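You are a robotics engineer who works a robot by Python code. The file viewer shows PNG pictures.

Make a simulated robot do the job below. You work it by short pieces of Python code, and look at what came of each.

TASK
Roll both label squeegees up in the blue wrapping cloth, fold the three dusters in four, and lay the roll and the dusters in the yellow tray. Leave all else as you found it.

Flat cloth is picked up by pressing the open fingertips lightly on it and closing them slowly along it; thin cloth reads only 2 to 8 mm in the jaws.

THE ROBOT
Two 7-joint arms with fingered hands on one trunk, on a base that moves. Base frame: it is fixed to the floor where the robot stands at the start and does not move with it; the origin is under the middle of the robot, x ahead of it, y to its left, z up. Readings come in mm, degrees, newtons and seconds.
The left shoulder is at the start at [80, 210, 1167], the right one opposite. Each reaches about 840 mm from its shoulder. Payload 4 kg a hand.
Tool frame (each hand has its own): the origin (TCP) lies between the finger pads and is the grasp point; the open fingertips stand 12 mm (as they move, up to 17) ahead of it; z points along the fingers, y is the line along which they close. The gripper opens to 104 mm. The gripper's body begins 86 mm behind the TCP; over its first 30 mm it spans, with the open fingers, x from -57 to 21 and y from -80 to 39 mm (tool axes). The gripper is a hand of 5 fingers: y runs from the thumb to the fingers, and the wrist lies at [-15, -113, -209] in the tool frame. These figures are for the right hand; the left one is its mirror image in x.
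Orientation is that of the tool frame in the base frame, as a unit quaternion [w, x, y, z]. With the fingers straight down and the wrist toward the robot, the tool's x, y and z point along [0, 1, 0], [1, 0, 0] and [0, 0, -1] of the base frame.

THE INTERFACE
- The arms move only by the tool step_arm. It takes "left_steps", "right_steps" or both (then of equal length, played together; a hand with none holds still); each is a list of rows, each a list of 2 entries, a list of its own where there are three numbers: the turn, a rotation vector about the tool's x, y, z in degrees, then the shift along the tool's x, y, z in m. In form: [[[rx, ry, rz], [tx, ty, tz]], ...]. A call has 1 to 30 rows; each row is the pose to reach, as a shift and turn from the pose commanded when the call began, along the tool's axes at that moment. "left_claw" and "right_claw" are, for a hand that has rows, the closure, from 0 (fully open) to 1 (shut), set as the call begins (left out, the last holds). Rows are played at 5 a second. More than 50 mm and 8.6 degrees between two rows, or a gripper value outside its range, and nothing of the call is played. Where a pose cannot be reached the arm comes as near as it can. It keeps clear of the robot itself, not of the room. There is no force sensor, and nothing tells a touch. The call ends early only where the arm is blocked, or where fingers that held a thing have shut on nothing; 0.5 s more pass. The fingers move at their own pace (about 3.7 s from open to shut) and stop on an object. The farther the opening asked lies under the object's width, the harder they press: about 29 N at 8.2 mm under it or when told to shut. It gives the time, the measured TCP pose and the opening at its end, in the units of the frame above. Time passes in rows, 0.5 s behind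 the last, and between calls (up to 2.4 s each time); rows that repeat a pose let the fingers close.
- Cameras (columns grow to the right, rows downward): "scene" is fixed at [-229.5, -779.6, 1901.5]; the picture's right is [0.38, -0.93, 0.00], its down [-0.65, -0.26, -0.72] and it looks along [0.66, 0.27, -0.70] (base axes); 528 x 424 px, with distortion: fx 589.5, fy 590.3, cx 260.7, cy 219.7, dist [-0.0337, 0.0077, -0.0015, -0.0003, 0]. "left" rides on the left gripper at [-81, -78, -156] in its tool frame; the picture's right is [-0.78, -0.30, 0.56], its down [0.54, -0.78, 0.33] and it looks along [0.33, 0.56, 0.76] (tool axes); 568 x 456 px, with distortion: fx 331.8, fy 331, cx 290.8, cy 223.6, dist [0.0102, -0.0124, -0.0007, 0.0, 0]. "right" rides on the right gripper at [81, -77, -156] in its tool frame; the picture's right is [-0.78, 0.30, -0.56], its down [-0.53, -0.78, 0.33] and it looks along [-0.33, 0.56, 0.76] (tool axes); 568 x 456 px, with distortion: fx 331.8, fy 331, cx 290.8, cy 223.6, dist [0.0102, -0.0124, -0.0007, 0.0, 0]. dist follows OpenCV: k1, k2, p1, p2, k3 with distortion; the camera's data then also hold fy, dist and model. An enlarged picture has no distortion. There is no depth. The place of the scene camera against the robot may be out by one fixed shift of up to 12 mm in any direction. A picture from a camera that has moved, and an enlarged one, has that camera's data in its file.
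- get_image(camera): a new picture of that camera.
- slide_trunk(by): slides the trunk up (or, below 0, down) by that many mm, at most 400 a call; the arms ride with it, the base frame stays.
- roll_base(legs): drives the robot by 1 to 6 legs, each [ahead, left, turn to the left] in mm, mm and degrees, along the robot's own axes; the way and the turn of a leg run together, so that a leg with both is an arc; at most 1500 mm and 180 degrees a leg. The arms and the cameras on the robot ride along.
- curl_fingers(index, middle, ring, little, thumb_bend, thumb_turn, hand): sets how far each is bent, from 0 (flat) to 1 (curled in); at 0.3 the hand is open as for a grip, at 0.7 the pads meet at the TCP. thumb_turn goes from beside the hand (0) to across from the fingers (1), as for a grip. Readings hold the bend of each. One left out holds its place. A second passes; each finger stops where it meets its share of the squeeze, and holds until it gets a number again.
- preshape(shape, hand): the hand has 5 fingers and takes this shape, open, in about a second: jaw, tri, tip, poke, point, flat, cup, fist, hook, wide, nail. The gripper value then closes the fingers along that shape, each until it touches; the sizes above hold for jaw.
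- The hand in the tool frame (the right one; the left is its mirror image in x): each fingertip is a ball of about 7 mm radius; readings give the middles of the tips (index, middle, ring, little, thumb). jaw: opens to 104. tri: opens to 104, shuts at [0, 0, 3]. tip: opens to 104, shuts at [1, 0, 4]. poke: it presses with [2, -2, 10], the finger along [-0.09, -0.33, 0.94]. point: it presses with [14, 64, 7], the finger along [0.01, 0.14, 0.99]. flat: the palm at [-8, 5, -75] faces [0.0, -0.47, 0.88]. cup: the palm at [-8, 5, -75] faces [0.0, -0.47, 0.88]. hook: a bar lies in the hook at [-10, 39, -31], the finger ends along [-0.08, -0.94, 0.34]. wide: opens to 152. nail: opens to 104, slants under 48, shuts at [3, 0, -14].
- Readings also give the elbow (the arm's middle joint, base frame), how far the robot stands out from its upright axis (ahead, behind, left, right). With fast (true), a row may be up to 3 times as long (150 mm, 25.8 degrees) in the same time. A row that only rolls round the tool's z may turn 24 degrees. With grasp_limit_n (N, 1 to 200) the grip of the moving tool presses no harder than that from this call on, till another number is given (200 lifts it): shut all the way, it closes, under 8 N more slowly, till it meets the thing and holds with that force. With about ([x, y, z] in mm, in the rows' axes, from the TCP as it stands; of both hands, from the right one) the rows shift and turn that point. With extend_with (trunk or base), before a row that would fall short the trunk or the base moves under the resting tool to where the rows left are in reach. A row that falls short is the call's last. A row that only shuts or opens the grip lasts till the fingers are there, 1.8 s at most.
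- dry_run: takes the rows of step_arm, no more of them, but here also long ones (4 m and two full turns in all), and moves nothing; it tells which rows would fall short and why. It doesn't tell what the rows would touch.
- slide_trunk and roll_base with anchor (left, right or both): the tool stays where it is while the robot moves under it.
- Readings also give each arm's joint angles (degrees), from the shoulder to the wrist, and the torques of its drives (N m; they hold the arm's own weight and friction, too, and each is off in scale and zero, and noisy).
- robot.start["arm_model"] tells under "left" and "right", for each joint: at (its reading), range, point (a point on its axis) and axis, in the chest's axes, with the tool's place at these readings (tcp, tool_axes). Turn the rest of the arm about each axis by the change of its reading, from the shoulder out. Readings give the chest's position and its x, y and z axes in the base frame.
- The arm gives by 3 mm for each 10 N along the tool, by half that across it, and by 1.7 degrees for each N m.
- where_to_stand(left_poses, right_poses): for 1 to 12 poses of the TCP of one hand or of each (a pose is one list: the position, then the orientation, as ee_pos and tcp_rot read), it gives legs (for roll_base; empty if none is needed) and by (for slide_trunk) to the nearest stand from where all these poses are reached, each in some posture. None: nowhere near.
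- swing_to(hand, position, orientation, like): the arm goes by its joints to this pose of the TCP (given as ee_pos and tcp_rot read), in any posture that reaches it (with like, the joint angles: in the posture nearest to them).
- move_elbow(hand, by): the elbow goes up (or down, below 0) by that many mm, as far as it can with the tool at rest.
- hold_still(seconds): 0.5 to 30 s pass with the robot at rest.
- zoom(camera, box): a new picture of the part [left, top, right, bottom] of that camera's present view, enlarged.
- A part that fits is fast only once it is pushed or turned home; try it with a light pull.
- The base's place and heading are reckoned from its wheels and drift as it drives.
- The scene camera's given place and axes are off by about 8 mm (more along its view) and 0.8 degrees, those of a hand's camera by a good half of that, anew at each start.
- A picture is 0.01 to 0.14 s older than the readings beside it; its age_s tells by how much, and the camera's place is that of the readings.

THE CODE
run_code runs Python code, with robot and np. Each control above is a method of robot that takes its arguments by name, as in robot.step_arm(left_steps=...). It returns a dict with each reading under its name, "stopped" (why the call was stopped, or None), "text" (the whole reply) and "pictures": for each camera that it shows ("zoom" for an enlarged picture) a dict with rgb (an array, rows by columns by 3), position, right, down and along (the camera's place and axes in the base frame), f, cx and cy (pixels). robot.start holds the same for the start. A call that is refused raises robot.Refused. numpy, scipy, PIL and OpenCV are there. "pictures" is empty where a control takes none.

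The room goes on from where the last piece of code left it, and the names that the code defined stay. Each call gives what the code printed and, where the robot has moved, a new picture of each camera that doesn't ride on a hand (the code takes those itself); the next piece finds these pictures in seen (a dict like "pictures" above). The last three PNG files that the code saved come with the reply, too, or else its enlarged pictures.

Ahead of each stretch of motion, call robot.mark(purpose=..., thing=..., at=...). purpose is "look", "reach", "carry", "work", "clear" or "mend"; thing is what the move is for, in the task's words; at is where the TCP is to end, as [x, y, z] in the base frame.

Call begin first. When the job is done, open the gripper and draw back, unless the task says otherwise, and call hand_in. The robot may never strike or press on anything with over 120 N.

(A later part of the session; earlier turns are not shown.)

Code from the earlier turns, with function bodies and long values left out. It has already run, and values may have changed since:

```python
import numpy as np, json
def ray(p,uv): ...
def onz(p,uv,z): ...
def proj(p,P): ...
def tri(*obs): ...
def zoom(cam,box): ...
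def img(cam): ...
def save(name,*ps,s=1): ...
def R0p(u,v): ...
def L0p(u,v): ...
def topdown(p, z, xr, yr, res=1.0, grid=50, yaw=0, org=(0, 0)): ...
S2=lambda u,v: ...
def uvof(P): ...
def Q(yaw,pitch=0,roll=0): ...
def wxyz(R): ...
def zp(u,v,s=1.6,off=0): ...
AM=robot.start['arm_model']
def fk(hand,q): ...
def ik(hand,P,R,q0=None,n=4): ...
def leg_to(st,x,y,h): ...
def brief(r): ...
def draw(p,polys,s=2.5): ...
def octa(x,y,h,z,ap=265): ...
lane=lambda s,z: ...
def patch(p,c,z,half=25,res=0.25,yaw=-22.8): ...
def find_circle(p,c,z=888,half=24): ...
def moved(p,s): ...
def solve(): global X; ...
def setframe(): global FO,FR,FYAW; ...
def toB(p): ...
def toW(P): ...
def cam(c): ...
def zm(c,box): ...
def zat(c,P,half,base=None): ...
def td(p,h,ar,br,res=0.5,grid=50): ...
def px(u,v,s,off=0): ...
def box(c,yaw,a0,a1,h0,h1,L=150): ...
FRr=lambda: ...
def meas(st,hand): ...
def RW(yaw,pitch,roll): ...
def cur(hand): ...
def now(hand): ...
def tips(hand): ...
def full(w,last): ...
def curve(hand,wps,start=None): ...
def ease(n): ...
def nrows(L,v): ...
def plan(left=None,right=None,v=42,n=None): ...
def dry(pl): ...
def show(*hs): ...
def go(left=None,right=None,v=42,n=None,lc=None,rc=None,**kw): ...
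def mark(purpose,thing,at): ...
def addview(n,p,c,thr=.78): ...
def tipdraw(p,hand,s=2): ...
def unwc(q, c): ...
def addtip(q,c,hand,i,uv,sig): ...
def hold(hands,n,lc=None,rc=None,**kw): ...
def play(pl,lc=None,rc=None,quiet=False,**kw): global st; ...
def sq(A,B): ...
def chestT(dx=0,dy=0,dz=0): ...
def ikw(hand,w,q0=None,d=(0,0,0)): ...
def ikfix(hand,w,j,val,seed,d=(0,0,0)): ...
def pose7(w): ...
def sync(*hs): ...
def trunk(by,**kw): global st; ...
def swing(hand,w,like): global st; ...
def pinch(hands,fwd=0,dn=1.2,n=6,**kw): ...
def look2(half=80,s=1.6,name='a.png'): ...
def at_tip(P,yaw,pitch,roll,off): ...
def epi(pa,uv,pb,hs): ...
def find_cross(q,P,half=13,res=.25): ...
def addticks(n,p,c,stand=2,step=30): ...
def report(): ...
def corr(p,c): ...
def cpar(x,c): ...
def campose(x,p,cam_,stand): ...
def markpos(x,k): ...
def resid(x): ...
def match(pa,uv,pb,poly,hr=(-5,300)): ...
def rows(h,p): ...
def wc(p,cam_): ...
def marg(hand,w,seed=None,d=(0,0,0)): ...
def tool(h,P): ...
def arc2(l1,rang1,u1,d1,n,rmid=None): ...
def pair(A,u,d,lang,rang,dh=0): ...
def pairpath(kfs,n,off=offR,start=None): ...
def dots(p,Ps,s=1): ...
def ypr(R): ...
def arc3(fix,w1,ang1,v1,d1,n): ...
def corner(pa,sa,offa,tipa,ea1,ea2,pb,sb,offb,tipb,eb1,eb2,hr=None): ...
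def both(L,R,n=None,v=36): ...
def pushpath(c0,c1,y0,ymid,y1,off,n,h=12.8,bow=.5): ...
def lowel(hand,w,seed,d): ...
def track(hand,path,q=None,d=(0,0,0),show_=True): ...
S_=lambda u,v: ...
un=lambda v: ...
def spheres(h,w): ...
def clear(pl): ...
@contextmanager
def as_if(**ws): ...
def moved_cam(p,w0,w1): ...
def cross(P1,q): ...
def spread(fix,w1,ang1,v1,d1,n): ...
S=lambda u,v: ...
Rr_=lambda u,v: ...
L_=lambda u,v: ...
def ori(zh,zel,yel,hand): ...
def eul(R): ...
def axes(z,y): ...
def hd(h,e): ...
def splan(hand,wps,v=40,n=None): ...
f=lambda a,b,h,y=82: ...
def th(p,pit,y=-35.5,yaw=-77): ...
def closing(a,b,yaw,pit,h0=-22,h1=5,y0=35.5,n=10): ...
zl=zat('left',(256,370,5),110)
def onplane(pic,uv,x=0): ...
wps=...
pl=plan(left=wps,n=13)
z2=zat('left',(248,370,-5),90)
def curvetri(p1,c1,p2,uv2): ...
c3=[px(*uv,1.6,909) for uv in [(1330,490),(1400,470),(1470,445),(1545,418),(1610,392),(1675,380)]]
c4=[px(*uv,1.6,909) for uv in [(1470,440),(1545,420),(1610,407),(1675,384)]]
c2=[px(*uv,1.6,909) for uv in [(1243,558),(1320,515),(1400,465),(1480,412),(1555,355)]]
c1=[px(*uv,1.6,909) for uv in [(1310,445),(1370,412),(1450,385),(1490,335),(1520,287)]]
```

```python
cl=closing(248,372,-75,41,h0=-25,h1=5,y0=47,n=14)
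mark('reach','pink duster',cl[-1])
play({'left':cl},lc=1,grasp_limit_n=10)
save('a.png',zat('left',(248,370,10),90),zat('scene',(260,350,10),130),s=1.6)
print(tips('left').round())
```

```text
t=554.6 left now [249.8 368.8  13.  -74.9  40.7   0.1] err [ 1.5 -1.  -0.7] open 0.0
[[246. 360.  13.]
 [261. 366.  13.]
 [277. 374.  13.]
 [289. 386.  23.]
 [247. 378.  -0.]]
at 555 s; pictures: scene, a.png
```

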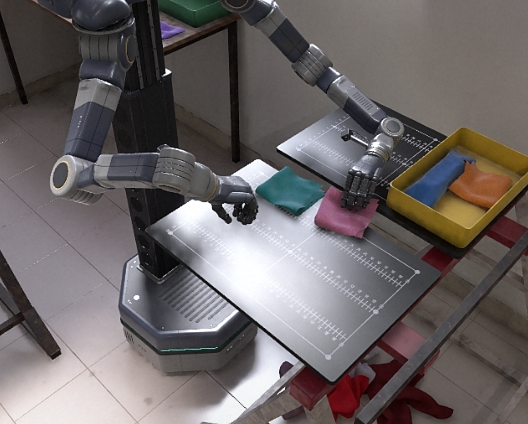

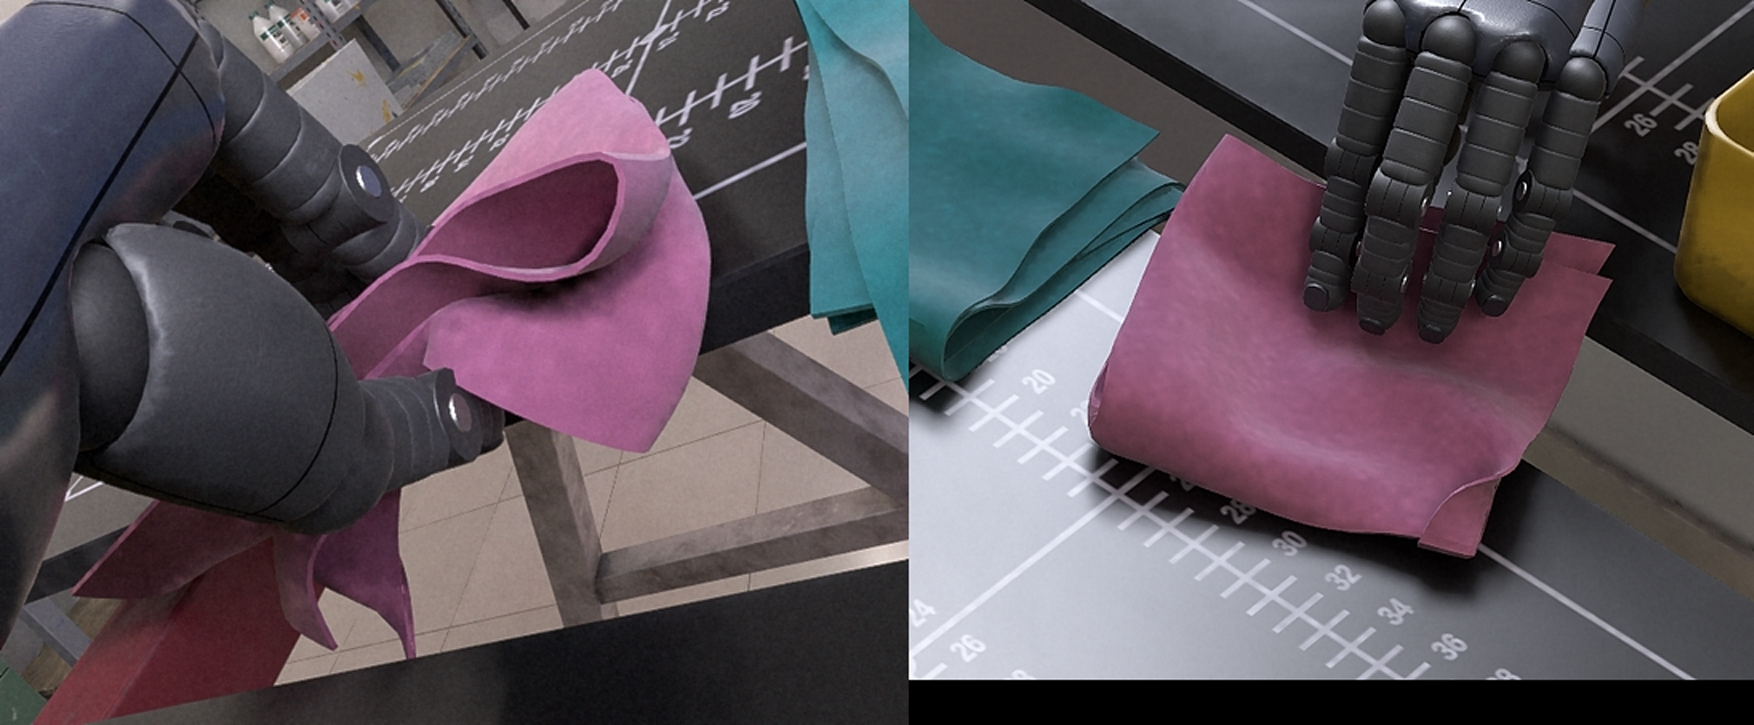

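```python
w=[285,365,178,-55,12,0]
pl={'left':splan('left',[[252,360,60,-75,35,0],[263,345,120,-69,24,0],w],v=30)}
print(len(pl['left']),clear(pl).min(),marg('left',w))
r=dry(pl);print('short' in r['text'])
if 'short' not in r['text']:
    mark('carry','pink duster',w);play(pl)
    save('a.png',cam('left'),zat('scene',(285,365,120),150),s=1.6)
    save('b.png',cam('right'),zat('right',(285,365,120),150),s=1.6)
```

```text
11 233.0 (55, array([ 38.,  69., -72.,  78.,  87., -58., -29.]), array([-35., 662., 288.]))
every row is in reach
left fingertips at the last pose, as now bent (base frame): [[856.0, -602.0, 1056.0], [861.0, -619.0, 1056.0], [869.0, -635.0, 1059.0], [874.0, -648.0, 1072.0], [876.0, -604.0, 1053.0]]
False
t=557.8 left now [286.7 363.3 177.1 -54.9  11.8   0.1] err [ 1.7 -1.7 -0.9] open 0.0
at 558 s; pictures: scene, a.png, b.png
```

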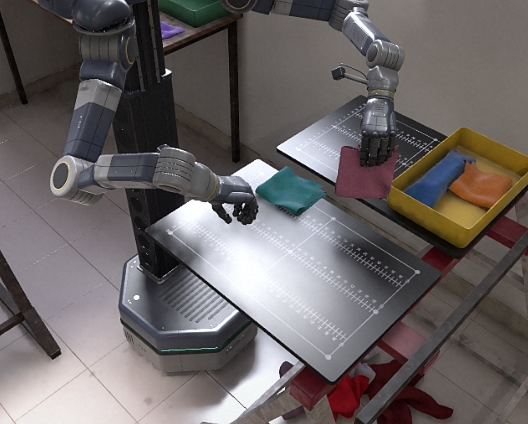

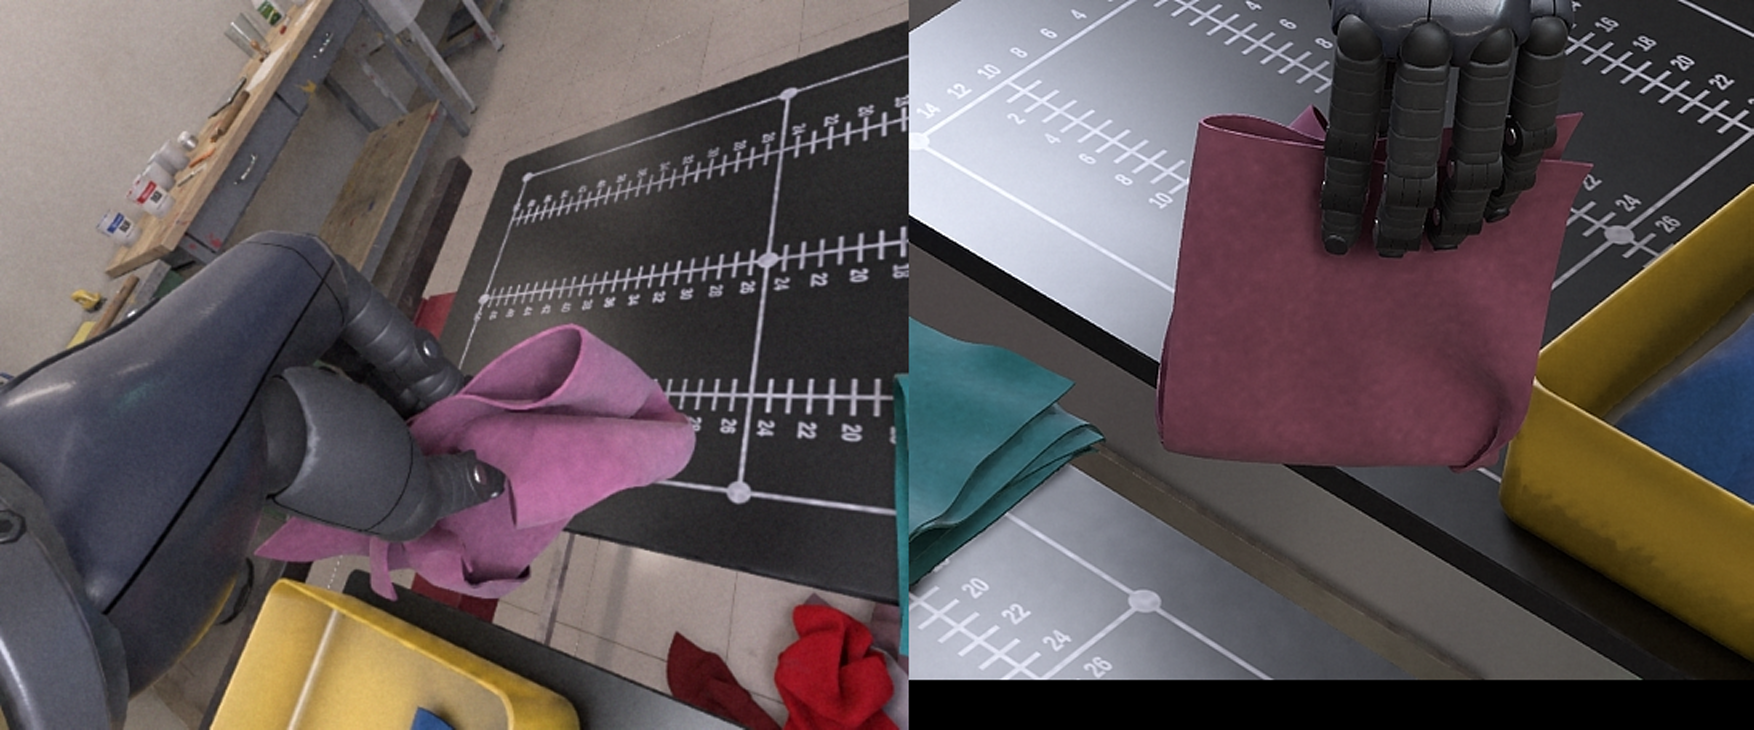

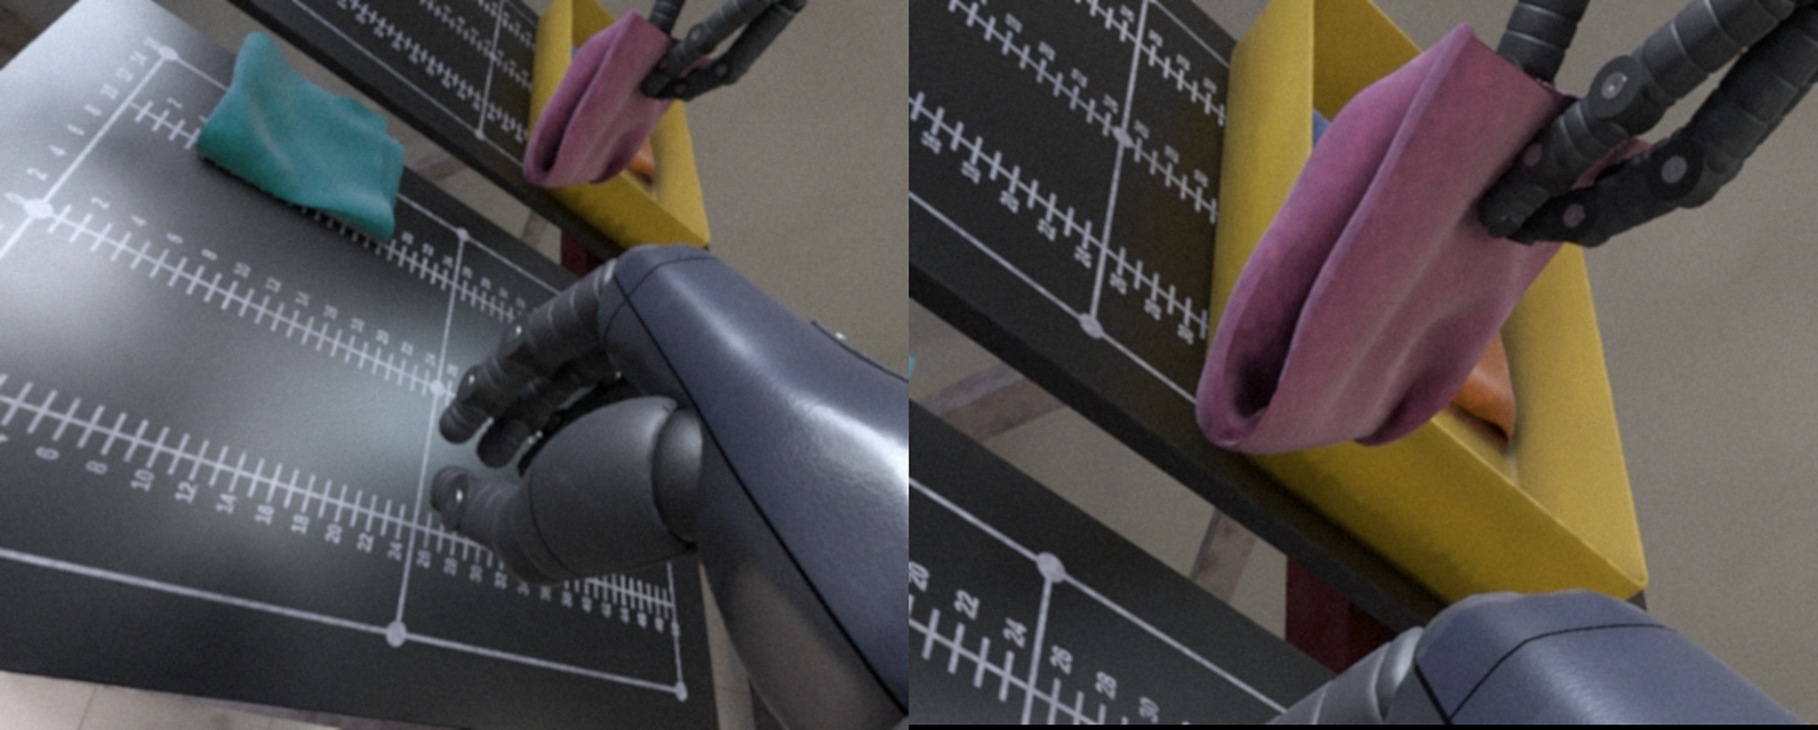

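```python
zs=zat('scene',(285,365,120),150);zr=zat('right',(285,365,120),150);l=cam('left')
def T(*o):
    X,e=tri(*o);return X.round(),e,tool('left',X).round()
print('spine near',T((zs,px(1165,450,1.6,909)),(zr,px(1228,448,1.6,909))))
print('spine far',T((zs,px(1470,468,1.6,909)),(zr,px(1375,443,1.6,909))))
print('top loop',T((zs,px(1199,120,1.6,909)),(zr,px(1468,25,1.6,909))),T((zs,px(1199,120,1.6,909)),(l,px(578,326,1.6))))
print('low loop',T((zs,px(1313,106,1.6,909)),(l,px(516,527,1.6))))
print('c2',T((zs,px(1581,114,1.6,909)),(l,px(255,553,1.6))))
z=zat('left',(290,385,165),75);save('a.png',z,s=1.6)
for w in ([500,538,115,0,22,0],[480,538,85,0,15,0],[450,538,60,0,5,0],[440,538,52,0,-5,0],[432,538,45,0,-12,0],[428,538,35,0,10,0]): print(w,marg('left',w))
```

```text
spine near (array([258., 309.,  86.]), [0.9, 0.9], array([-55.,   9.,  95.]))
spine far (array([336., 387.,  77.]), [1.5, 1.5], array([ 54., -11., 100.]))
top loop (array([234., 339., 204.]), [0.3, 0.3], array([-57.,  -5., -29.])) (array([234., 338., 206.]), [0.2, 0.2], array([-58.,  -3., -30.]))
low loop (array([246., 391., 190.]), [1.3, 1.3], array([-17., -42., -22.]))
c2 (array([330., 423., 213.]), [1.0, 1.0], array([ 70., -16., -40.]))
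[500, 538, 115, 0, 22, 0] (28, array([ 21.,  72., -73.,  30.,  56., -24.,  12.]), array([ 20., 596., 298.]))
[480, 538, 85, 0, 15, 0] (27, array([ 20.,  72., -78.,  29.,  63., -28.,  10.]), array([ 22., 596., 303.]))
[450, 538, 60, 0, 5, 0] (26, array([ 20.,  76., -90.,  28.,  78., -35.,   8.]), array([ 29., 597., 324.]))
[440, 538, 52, 0, -5, 0] (6, array([ 10.,  77., -87.,   8.,  89., -46.,  -7.]), array([ 51., 548., 332.]))
[432, 538, 45, 0, -12, 0] (-12, array([  6.,  78., -94.,   2.,  97., -52.,  -9.]), array([ 57., 532., 338.]))
[428, 538, 35, 0, 10, 0] (39, array([ 27.,  63., -71.,  41.,  47., -35.,  15.]), array([-12., 614., 256.]))
at 558 s; pictures: a.png
```

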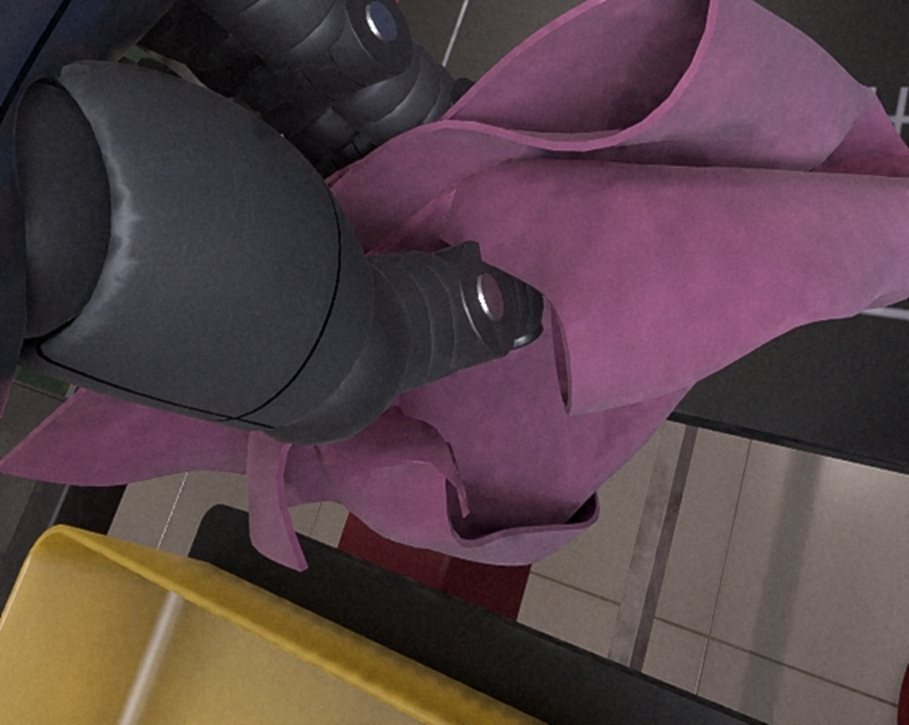

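```python
for P in [(300,385,200),(320,420,210),(340,450,210)]:
    for yw in (-55,-35,-15):
        print(P,yw,[(p_,marg('left',[*P,yw,p_,0])[0]) for p_ in (-20,-30,-40,-50)])
print(AM['left']['range'])
for nm,uv in dict(c4=(465,515),c3=(305,570),c4b=(430,425),sp=(597,500)).items():
    o,d=ray(z,px(*uv,1.6));o_=tool('left',o);d_=tool('left',o+d)-o_
    print(nm,[(o_+(zz-o_[2])/d_[2]*d_).round().tolist() for zz in (-35,-15,5,25)])
```

```text
(300, 385, 200) -55 [(-20, 29), (-30, 27), (-40, 21), (-50, -8)]
(300, 385, 200) -35 [(-20, 28), (-30, 26), (-40, 17), (-50, -18)]
(300, 385, 200) -15 [(-20, 25), (-30, 25), (-40, 17), (-50, -20)]
(320, 420, 210) -55 [(-20, 28), (-30, 27), (-40, 7), (-50, -18)]
(320, 420, 210) -35 [(-20, 28), (-30, 27), (-40, -2), (-50, -29)]
(320, 420, 210) -15 [(-20, 27), (-30, 26), (-40, -3), (-50, -34)]
(340, 450, 210) -55 [(-20, 28), (-30, 15), (-40, -10), (-50, -30)]
(340, 450, 210) -35 [(-20, 29), (-30, 17), (-40, -16), (-50, -43)]
(340, 450, 210) -15 [(-20, 28), (-30, 20), (-40, -17), (-50, -48)]
[[-107.0, 107.0], [-66.0, 124.0], [-147.0, 147.0], [2.0, 147.0], [-164.0, 164.0], [-115.0, 115.0], [-172.0, 172.0]]
c4 [[-5.0, -51.0, -35.0], [7.0, -46.0, -15.0], [20.0, -41.0, 5.0], [32.0, -36.0, 25.0]]
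c3 [[20.0, -48.0, -35.0], [36.0, -43.0, -15.0], [52.0, -38.0, 5.0], [68.0, -32.0, 25.0]]
c4b [[-4.0, -40.0, -35.0], [9.0, -33.0, -15.0], [21.0, -26.0, 5.0], [34.0, -19.0, 25.0]]
sp [[-21.0, -56.0, -35.0], [-12.0, -52.0, -15.0], [-3.0, -48.0, 5.0], [7.0, -43.0, 25.0]]
at 558 s; pictures: none, as the robot has not moved
```

```python
w=[302,390,205,-45,-38,0]
pl={'left':splan('left',[w],v=42)}
print(len(pl['left']),clear(pl).min(),marg('left',w))
r=dry(pl);print('short' in r['text'])
if 'short' not in r['text']:
    mark('carry','pink duster',w);play(pl)
    save('a.png',cam('left'),zat('scene',(295,395,160),130),s=1.6)
    save('b.png',zat('left',(302,390,205),75),s=1.6)
```

```text
10 250.0 (22, array([  -1.,   97., -104.,   24.,  106.,  -92.,  -24.]), array([ 66., 496., 441.]))
every row is in reach
left fingertips at the last pose, as now bent (base frame): [[877.0, -626.0, 1081.0], [884.0, -643.0, 1081.0], [891.0, -658.0, 1085.0], [889.0, -674.0, 1095.0], [893.0, -628.0, 1092.0]]
False
t=561.2 left now [303.5 387.9 204.2 -44.9 -38.2   0.4] err [ 1.5 -2.1 -0.8] open 0.0
at 561 s; pictures: scene, a.png, b.png
```

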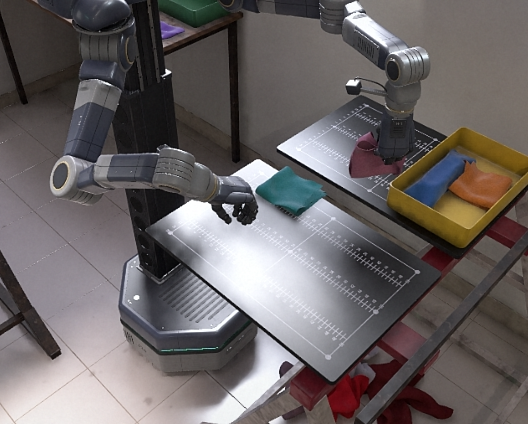

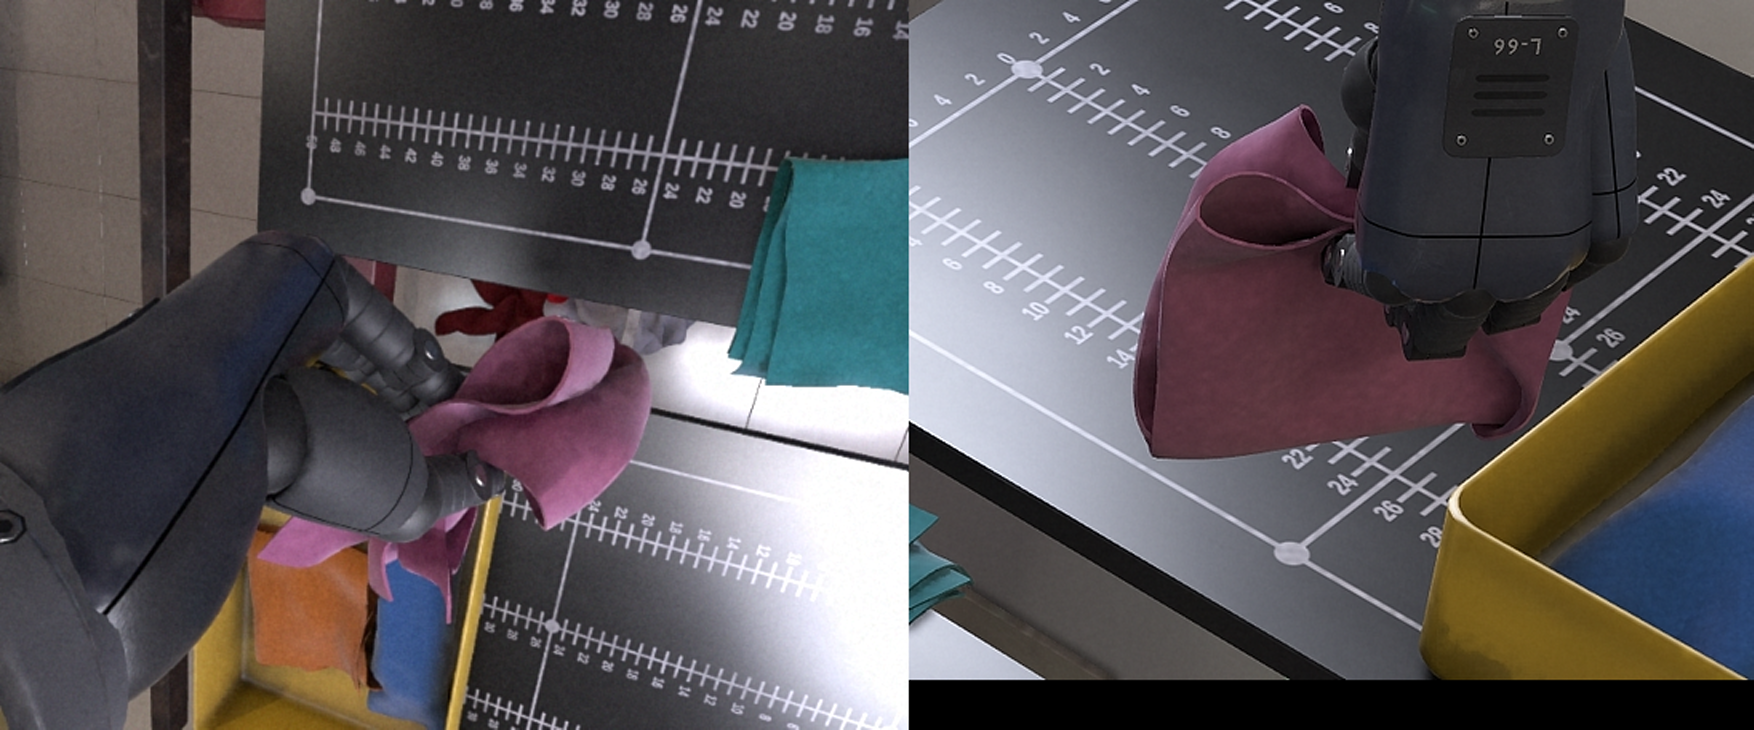

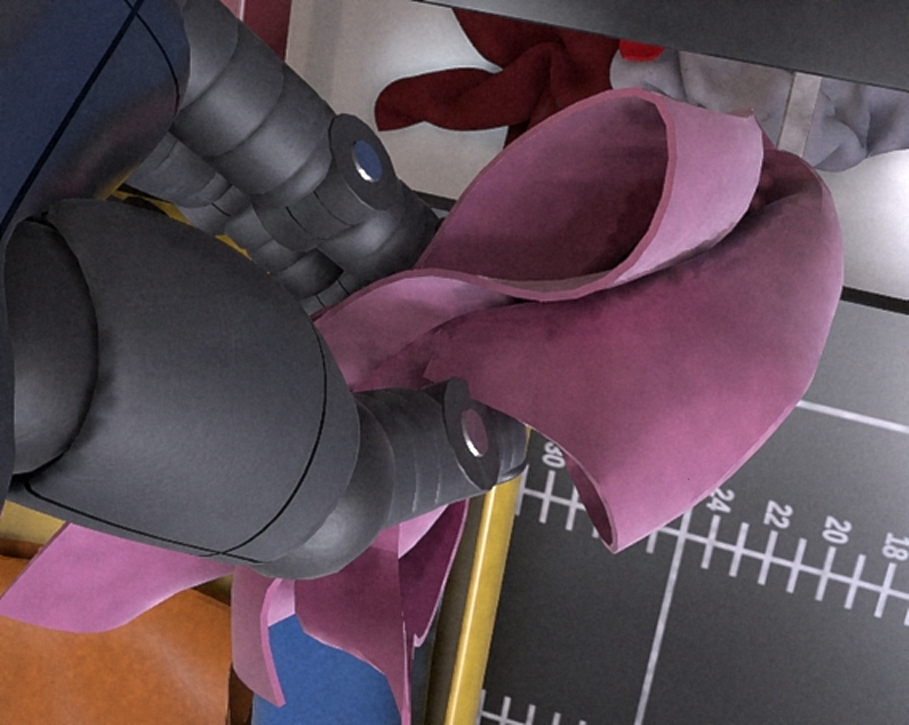

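```python
w=[487,536,112,0,22,0]
pl={'left':splan('left',[[375,475,205,-24,-10,0],[450,528,185,-4,13,0],[480,536,148,0,20,0],w],v=36)}
print(len(pl['left']),clear(pl).min(),marg('left',w))
r=dry(pl);print('short' in r['text'])
if 'short' not in r['text']:
    mark('carry','pink duster',[432,536,33]);play(pl)
    save('a.png',cam('left'),zat('scene',(480,540,60),130),s=1.6)
    save('b.png',zat('left',(487,536,100),85),zat('right',(480,540,70),130),s=1.6)
```

```text
16 256.0 (35, array([ 25.,  77., -97.,  37.,  62., -19.,  29.]), array([ 20., 618., 336.]))
every row is in reach
left fingertips at the last pose, as now bent (base frame): [[941.0, -859.0, 992.0], [957.0, -867.0, 992.0], [974.0, -869.0, 994.0], [989.0, -871.0, 1006.0], [954.0, -848.0, 985.0]]
False
t=565.7 left now [487.9 535.2 112.3   0.2  21.8   0.3] err [ 0.9 -0.8  0.3] open 0.0
at 566 s; pictures: scene, a.png, b.png
```

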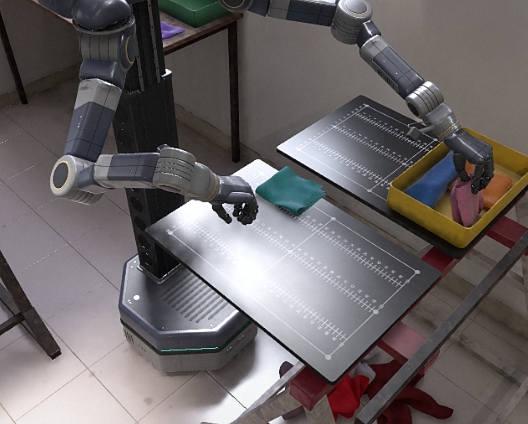

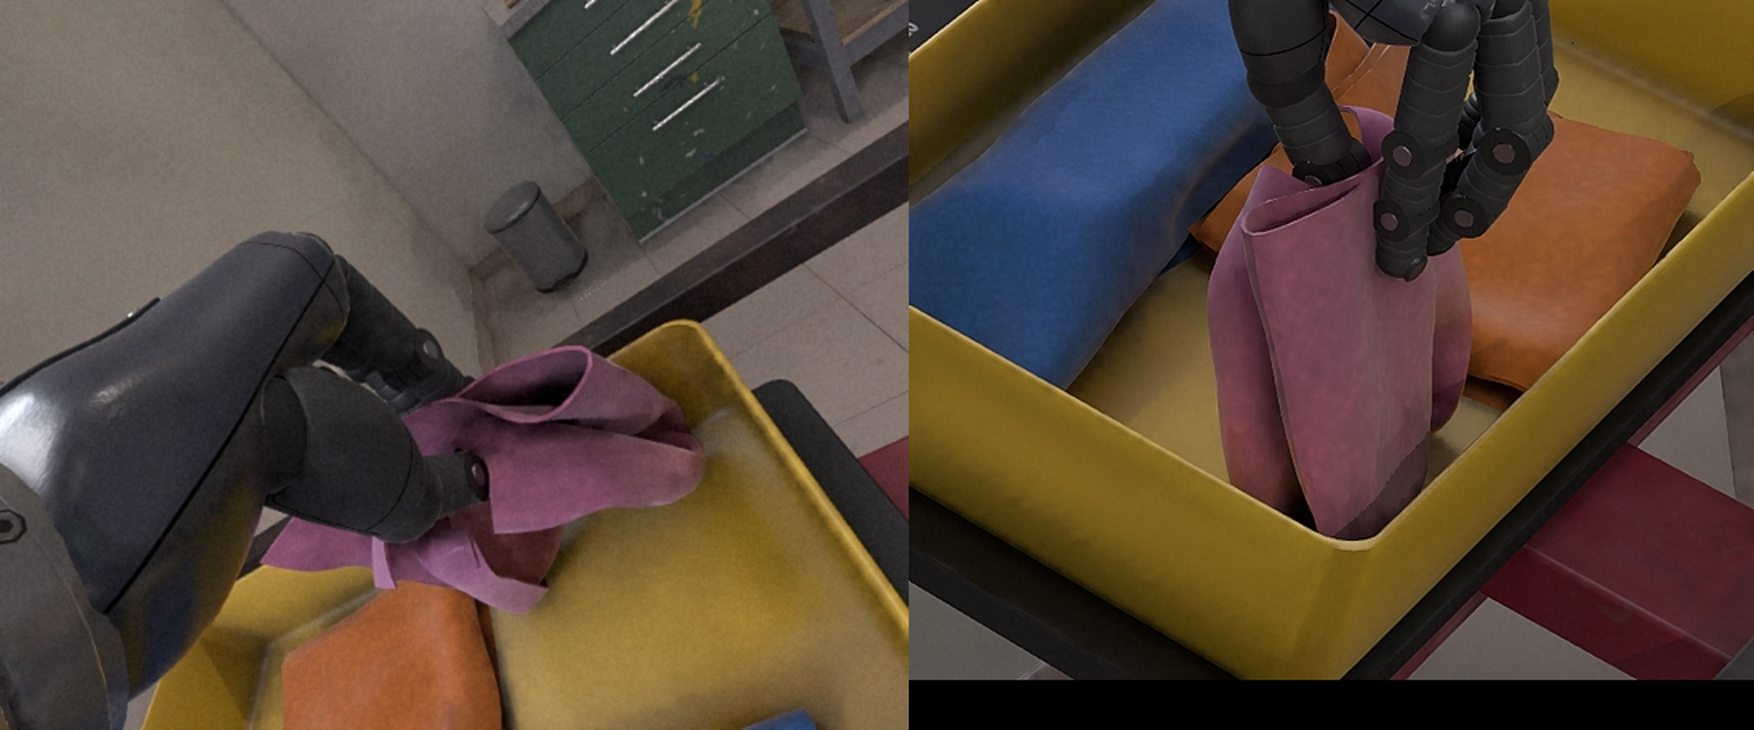

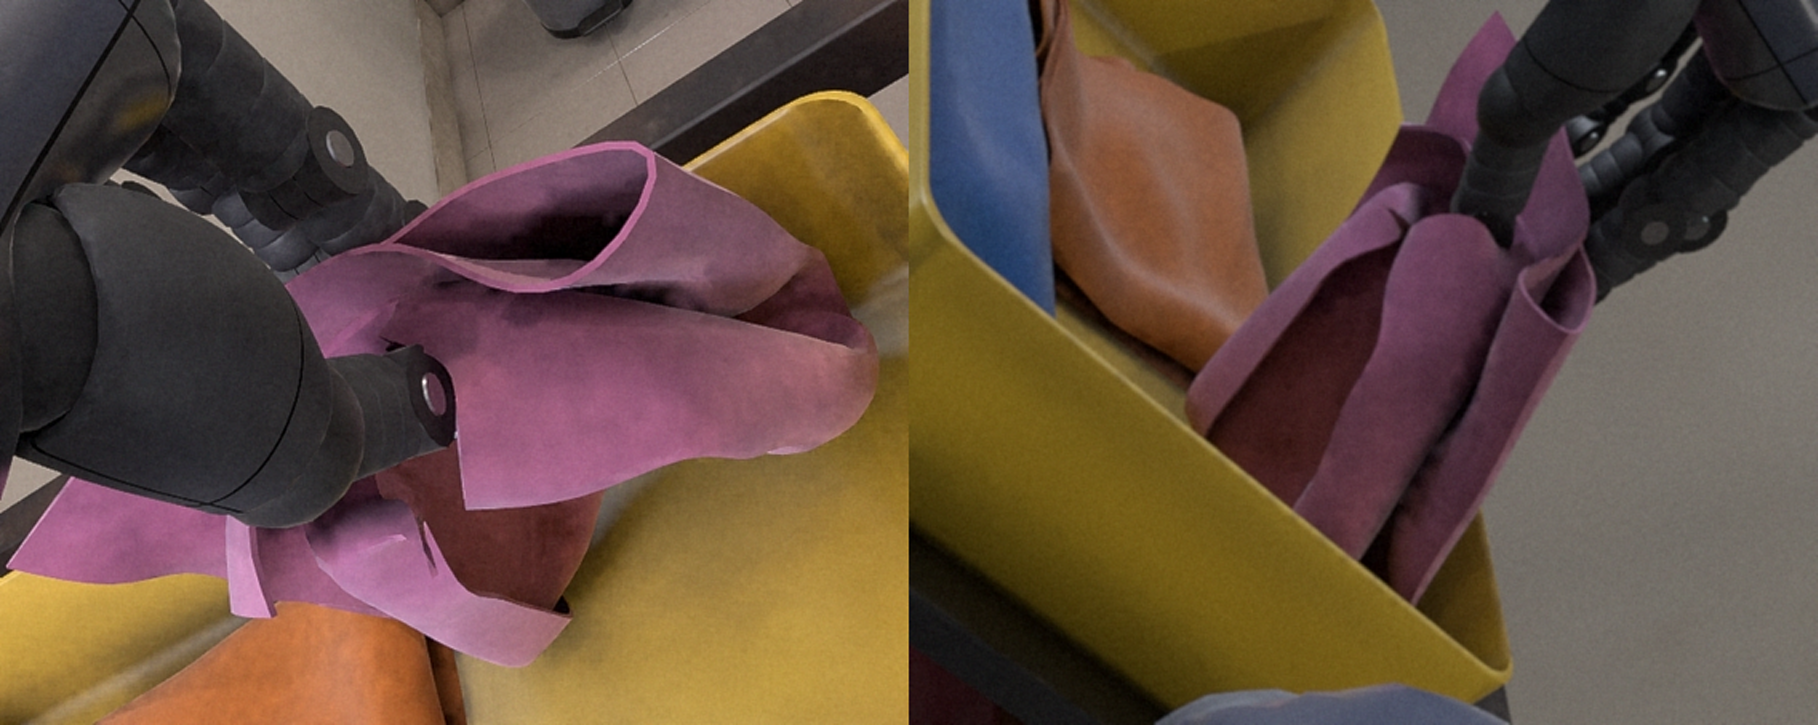

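```python
w=[458,536,58,0,2,0]
pl={'left':splan('left',[[484,536,95,0,23,0],[473,536,76,0,16,0],w],n=10)}
r=dry(pl);print('short' in r['text'],marg('left',w))
if 'short' not in r['text']:
    play(pl)
    save('a.png',cam('left'),zat('scene',(470,540,40),130),s=1.6)
    save('b.png',zat('left',(450,536,50),95),zat('right',(470,540,50),130),s=1.6)
```

```text
every row is in reach
left fingertips at the last pose, as now bent (base frame): [[952.0, -831.0, 936.0], [968.0, -839.0, 936.0], [985.0, -842.0, 939.0], [998.0, -848.0, 952.0], [966.0, -819.0, 936.0]]
False (13, array([ 13.,  76., -87.,  15.,  85., -38.,  -2.]), array([ 44., 565., 328.]))
t=568.0 left now [459.2 534.4  57.6   0.2   2.    0.5] err [ 1.2 -1.6 -0.4] open 0.0
at 568 s; pictures: scene, a.png, b.png
```

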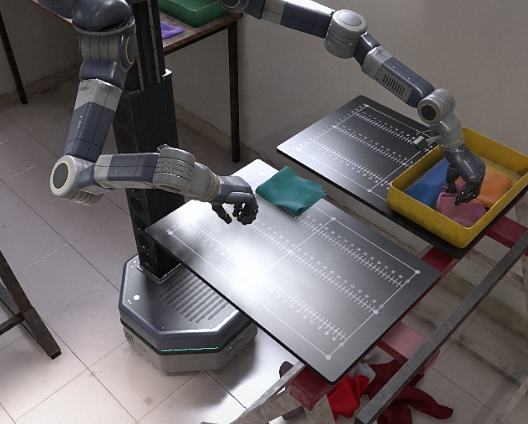

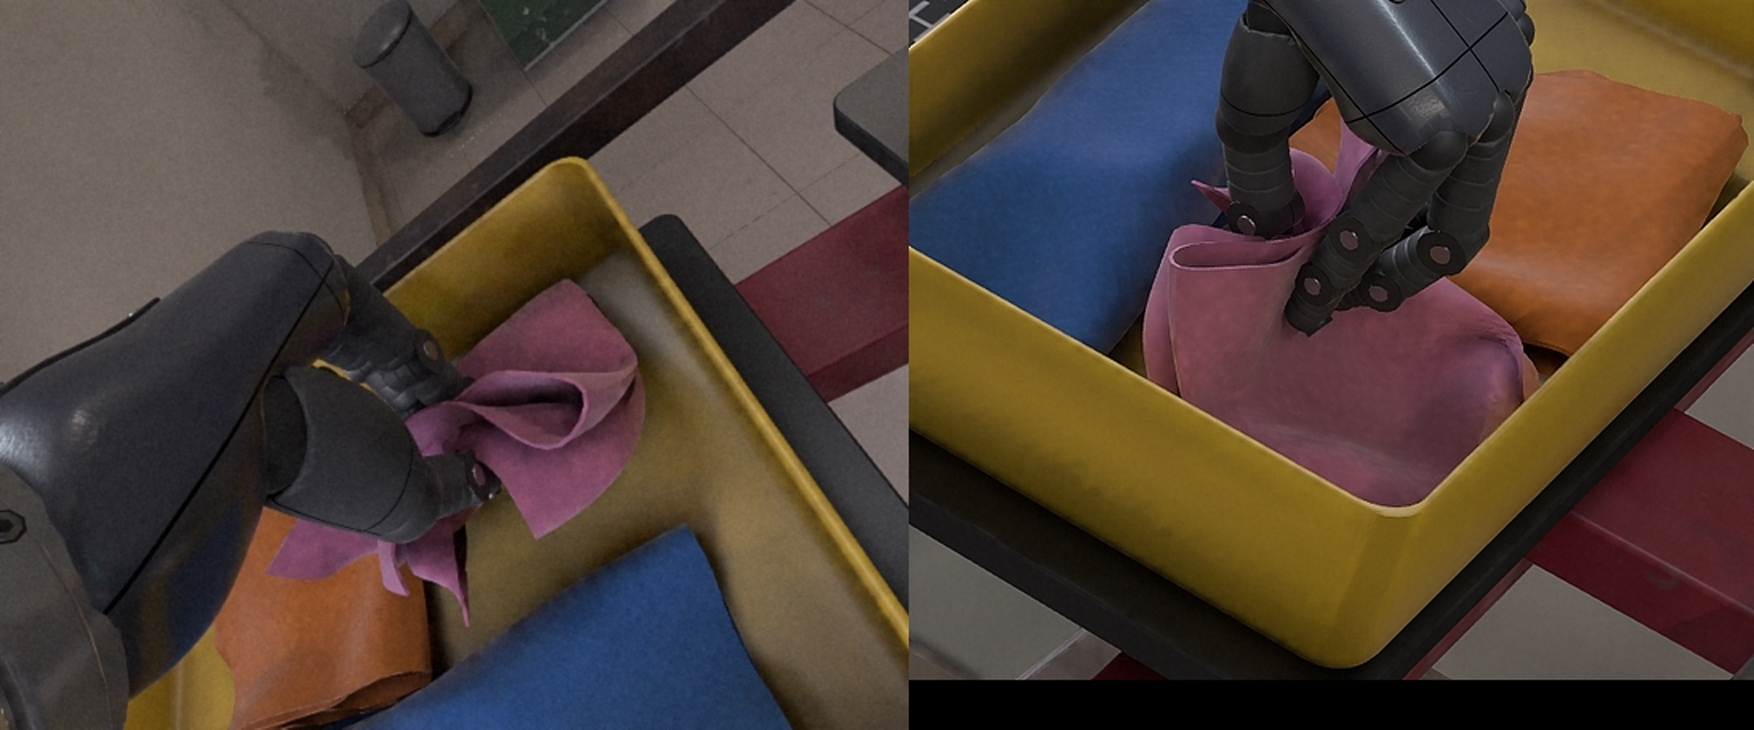

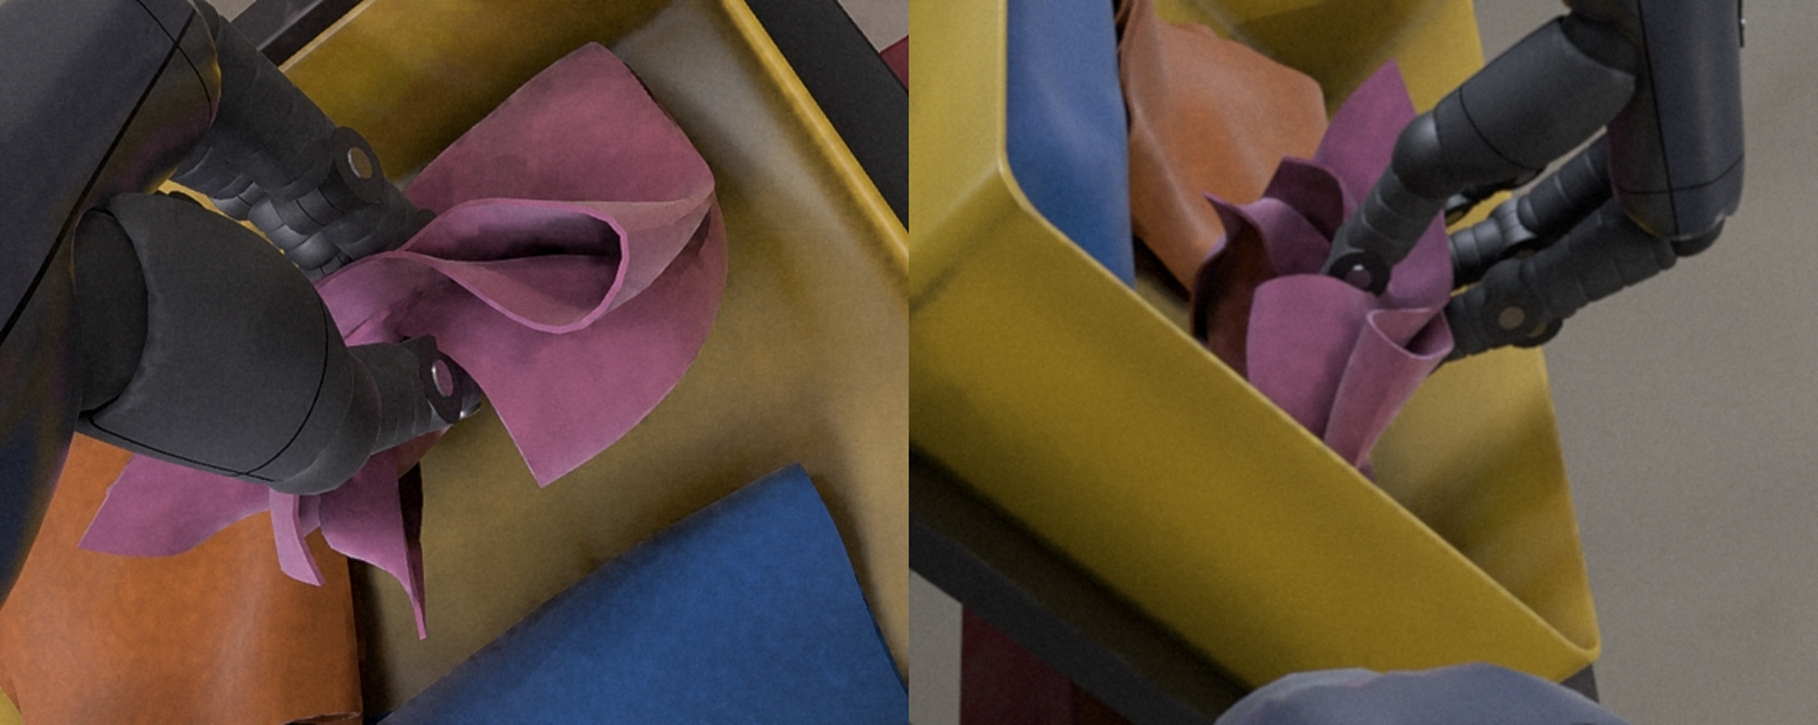

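```python
w=[446,536,32,0,2,0]
pl={'left':splan('left',[w],n=6)}
r=dry(pl);print('short' in r['text'],marg('left',w))
if 'short' not in r['text']:
    play(pl)
    zl=zat('left',(440,540,30),95);zs=zat('scene',(460,540,30),110);zr=zat('right',(460,540,50),130)
    save('a.png',zl,zs,s=1.6)
    save('b.png',zr,s=1.6)
```

```text
every row is in reach
left fingertips at the last pose, as now bent (base frame): [[956.0, -820.0, 910.0], [973.0, -828.0, 910.0], [990.0, -831.0, 913.0], [1002.0, -837.0, 926.0], [971.0, -808.0, 910.0]]
False (18, array([ 16.,  74., -93.,  20.,  86., -35.,   2.]), array([ 37., 576., 319.]))
t=569.7 left now [447.3 535.9  32.1   0.2   2.1   0.5] err [ 1.3 -0.1  0.1] open 0.0
at 570 s; pictures: scene, a.png, b.png
```

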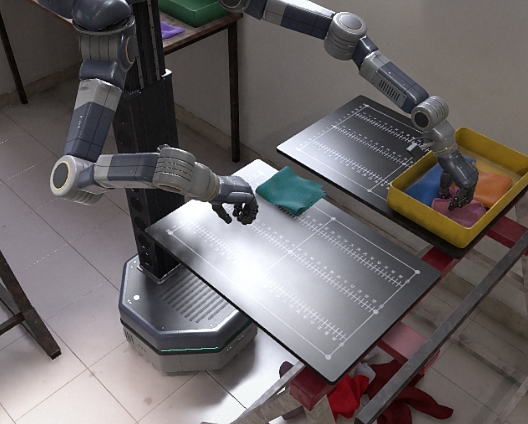

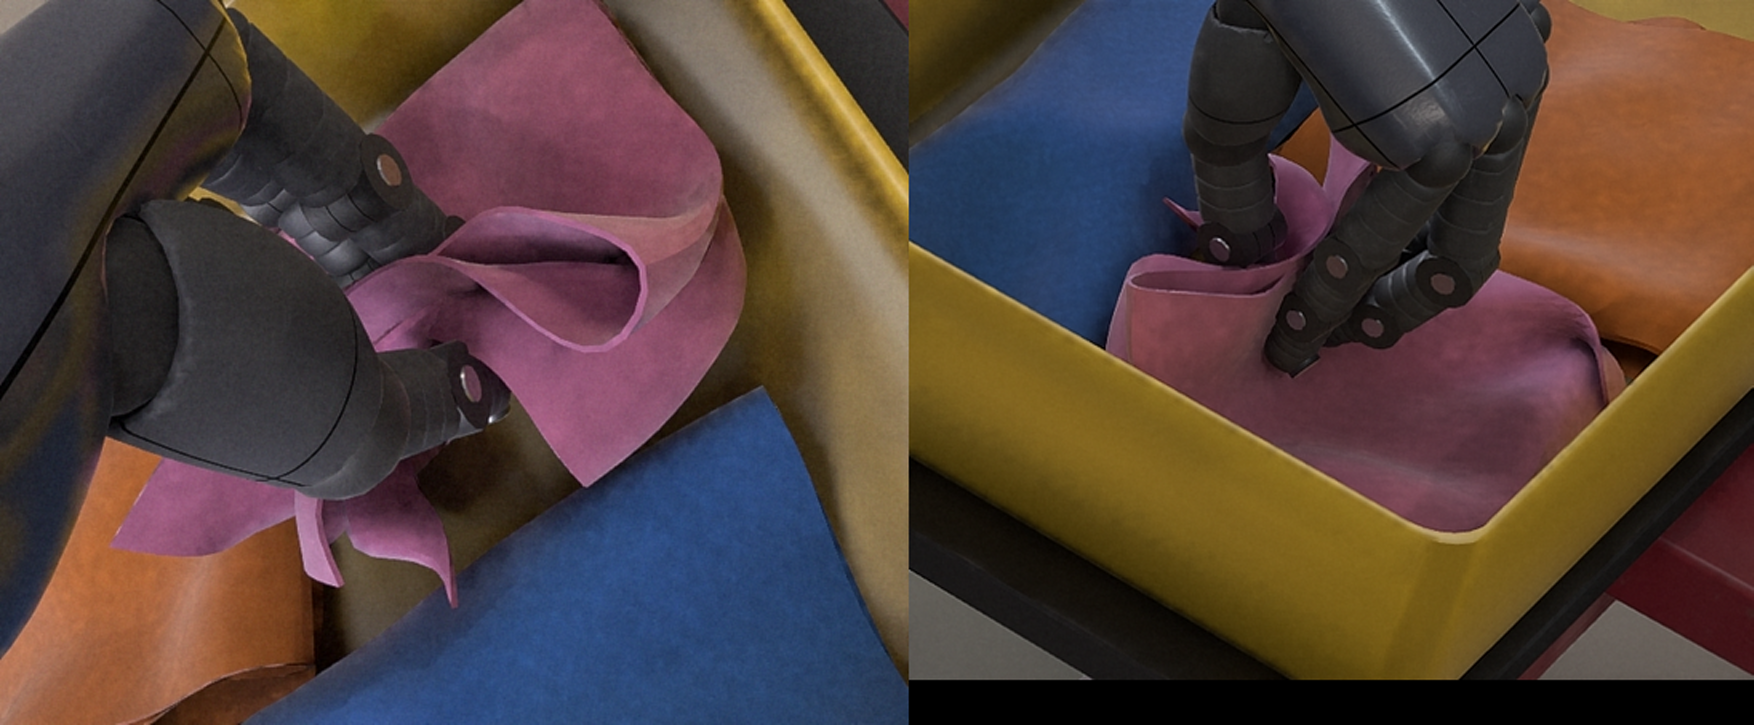

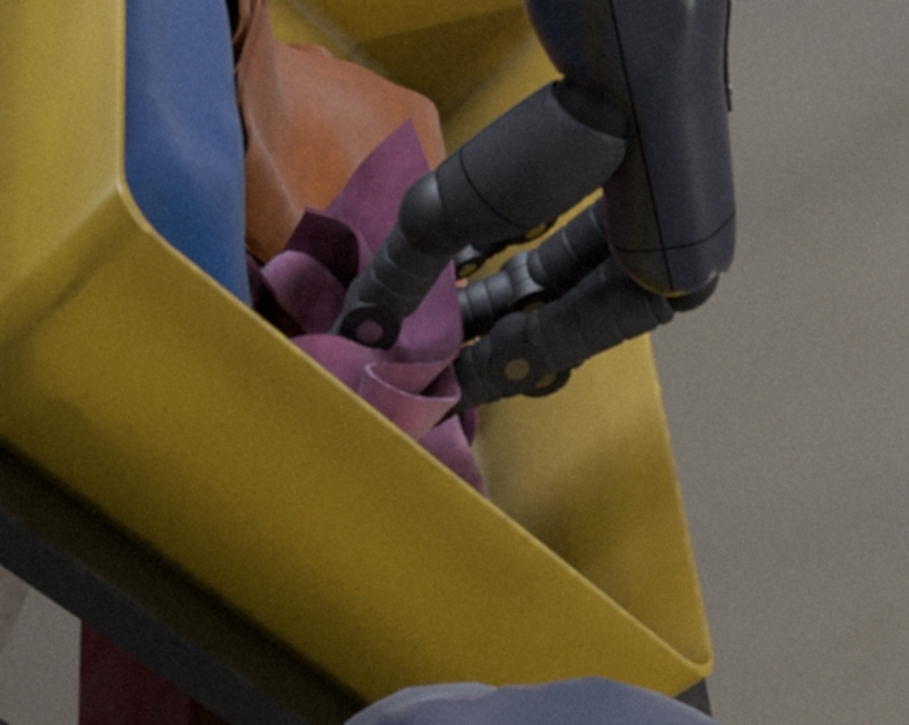

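```python
print('c4',T((zl,px(455,606,1.6)),(zs,px(1165,198,1.6,909))))
print('c3',T((zl,px(340,586,1.6)),(zr,px(305,210,1.6))))
print('c2',T((zl,px(112,547,1.6)),(zr,px(410,122,1.6))))
print('low loop',T((zl,px(587,487,1.6)),(zs,px(1140,257,1.6,909))))
print('top loop',T((zl,px(643,270,1.6)),(zs,px(1133,287,1.6,909))))
print('spine near',onz(zl,px(600,0,1.6),5).round(), onz(cam('left'),px(570,280,1.6),5).round())
z1=zat('left',(440,545,40),45);z2=zat('scene',(430,540,40),50)
save('a.png',z1,z2,s=1.6)
```

```text
c4 (array([396., 554.,  34.]), [0.8, 0.8], array([ 18., -51.,  -3.]))
c3 (array([406., 571.,  43.]), [0.1, 0.1], array([ 35., -41., -12.]))
c2 (array([425., 604.,  67.]), [0.3, 0.3], array([ 69., -21., -35.]))
low loop (array([406., 521.,  38.]), [3.0, 3.0], array([-15., -42.,  -7.]))
top loop (array([422., 487.,  61.]), [0.1, 0.1], array([-48., -24., -30.]))
spine near [522. 481.   5.] [503. 482.   5.]
at 570 s; pictures: a.png
```

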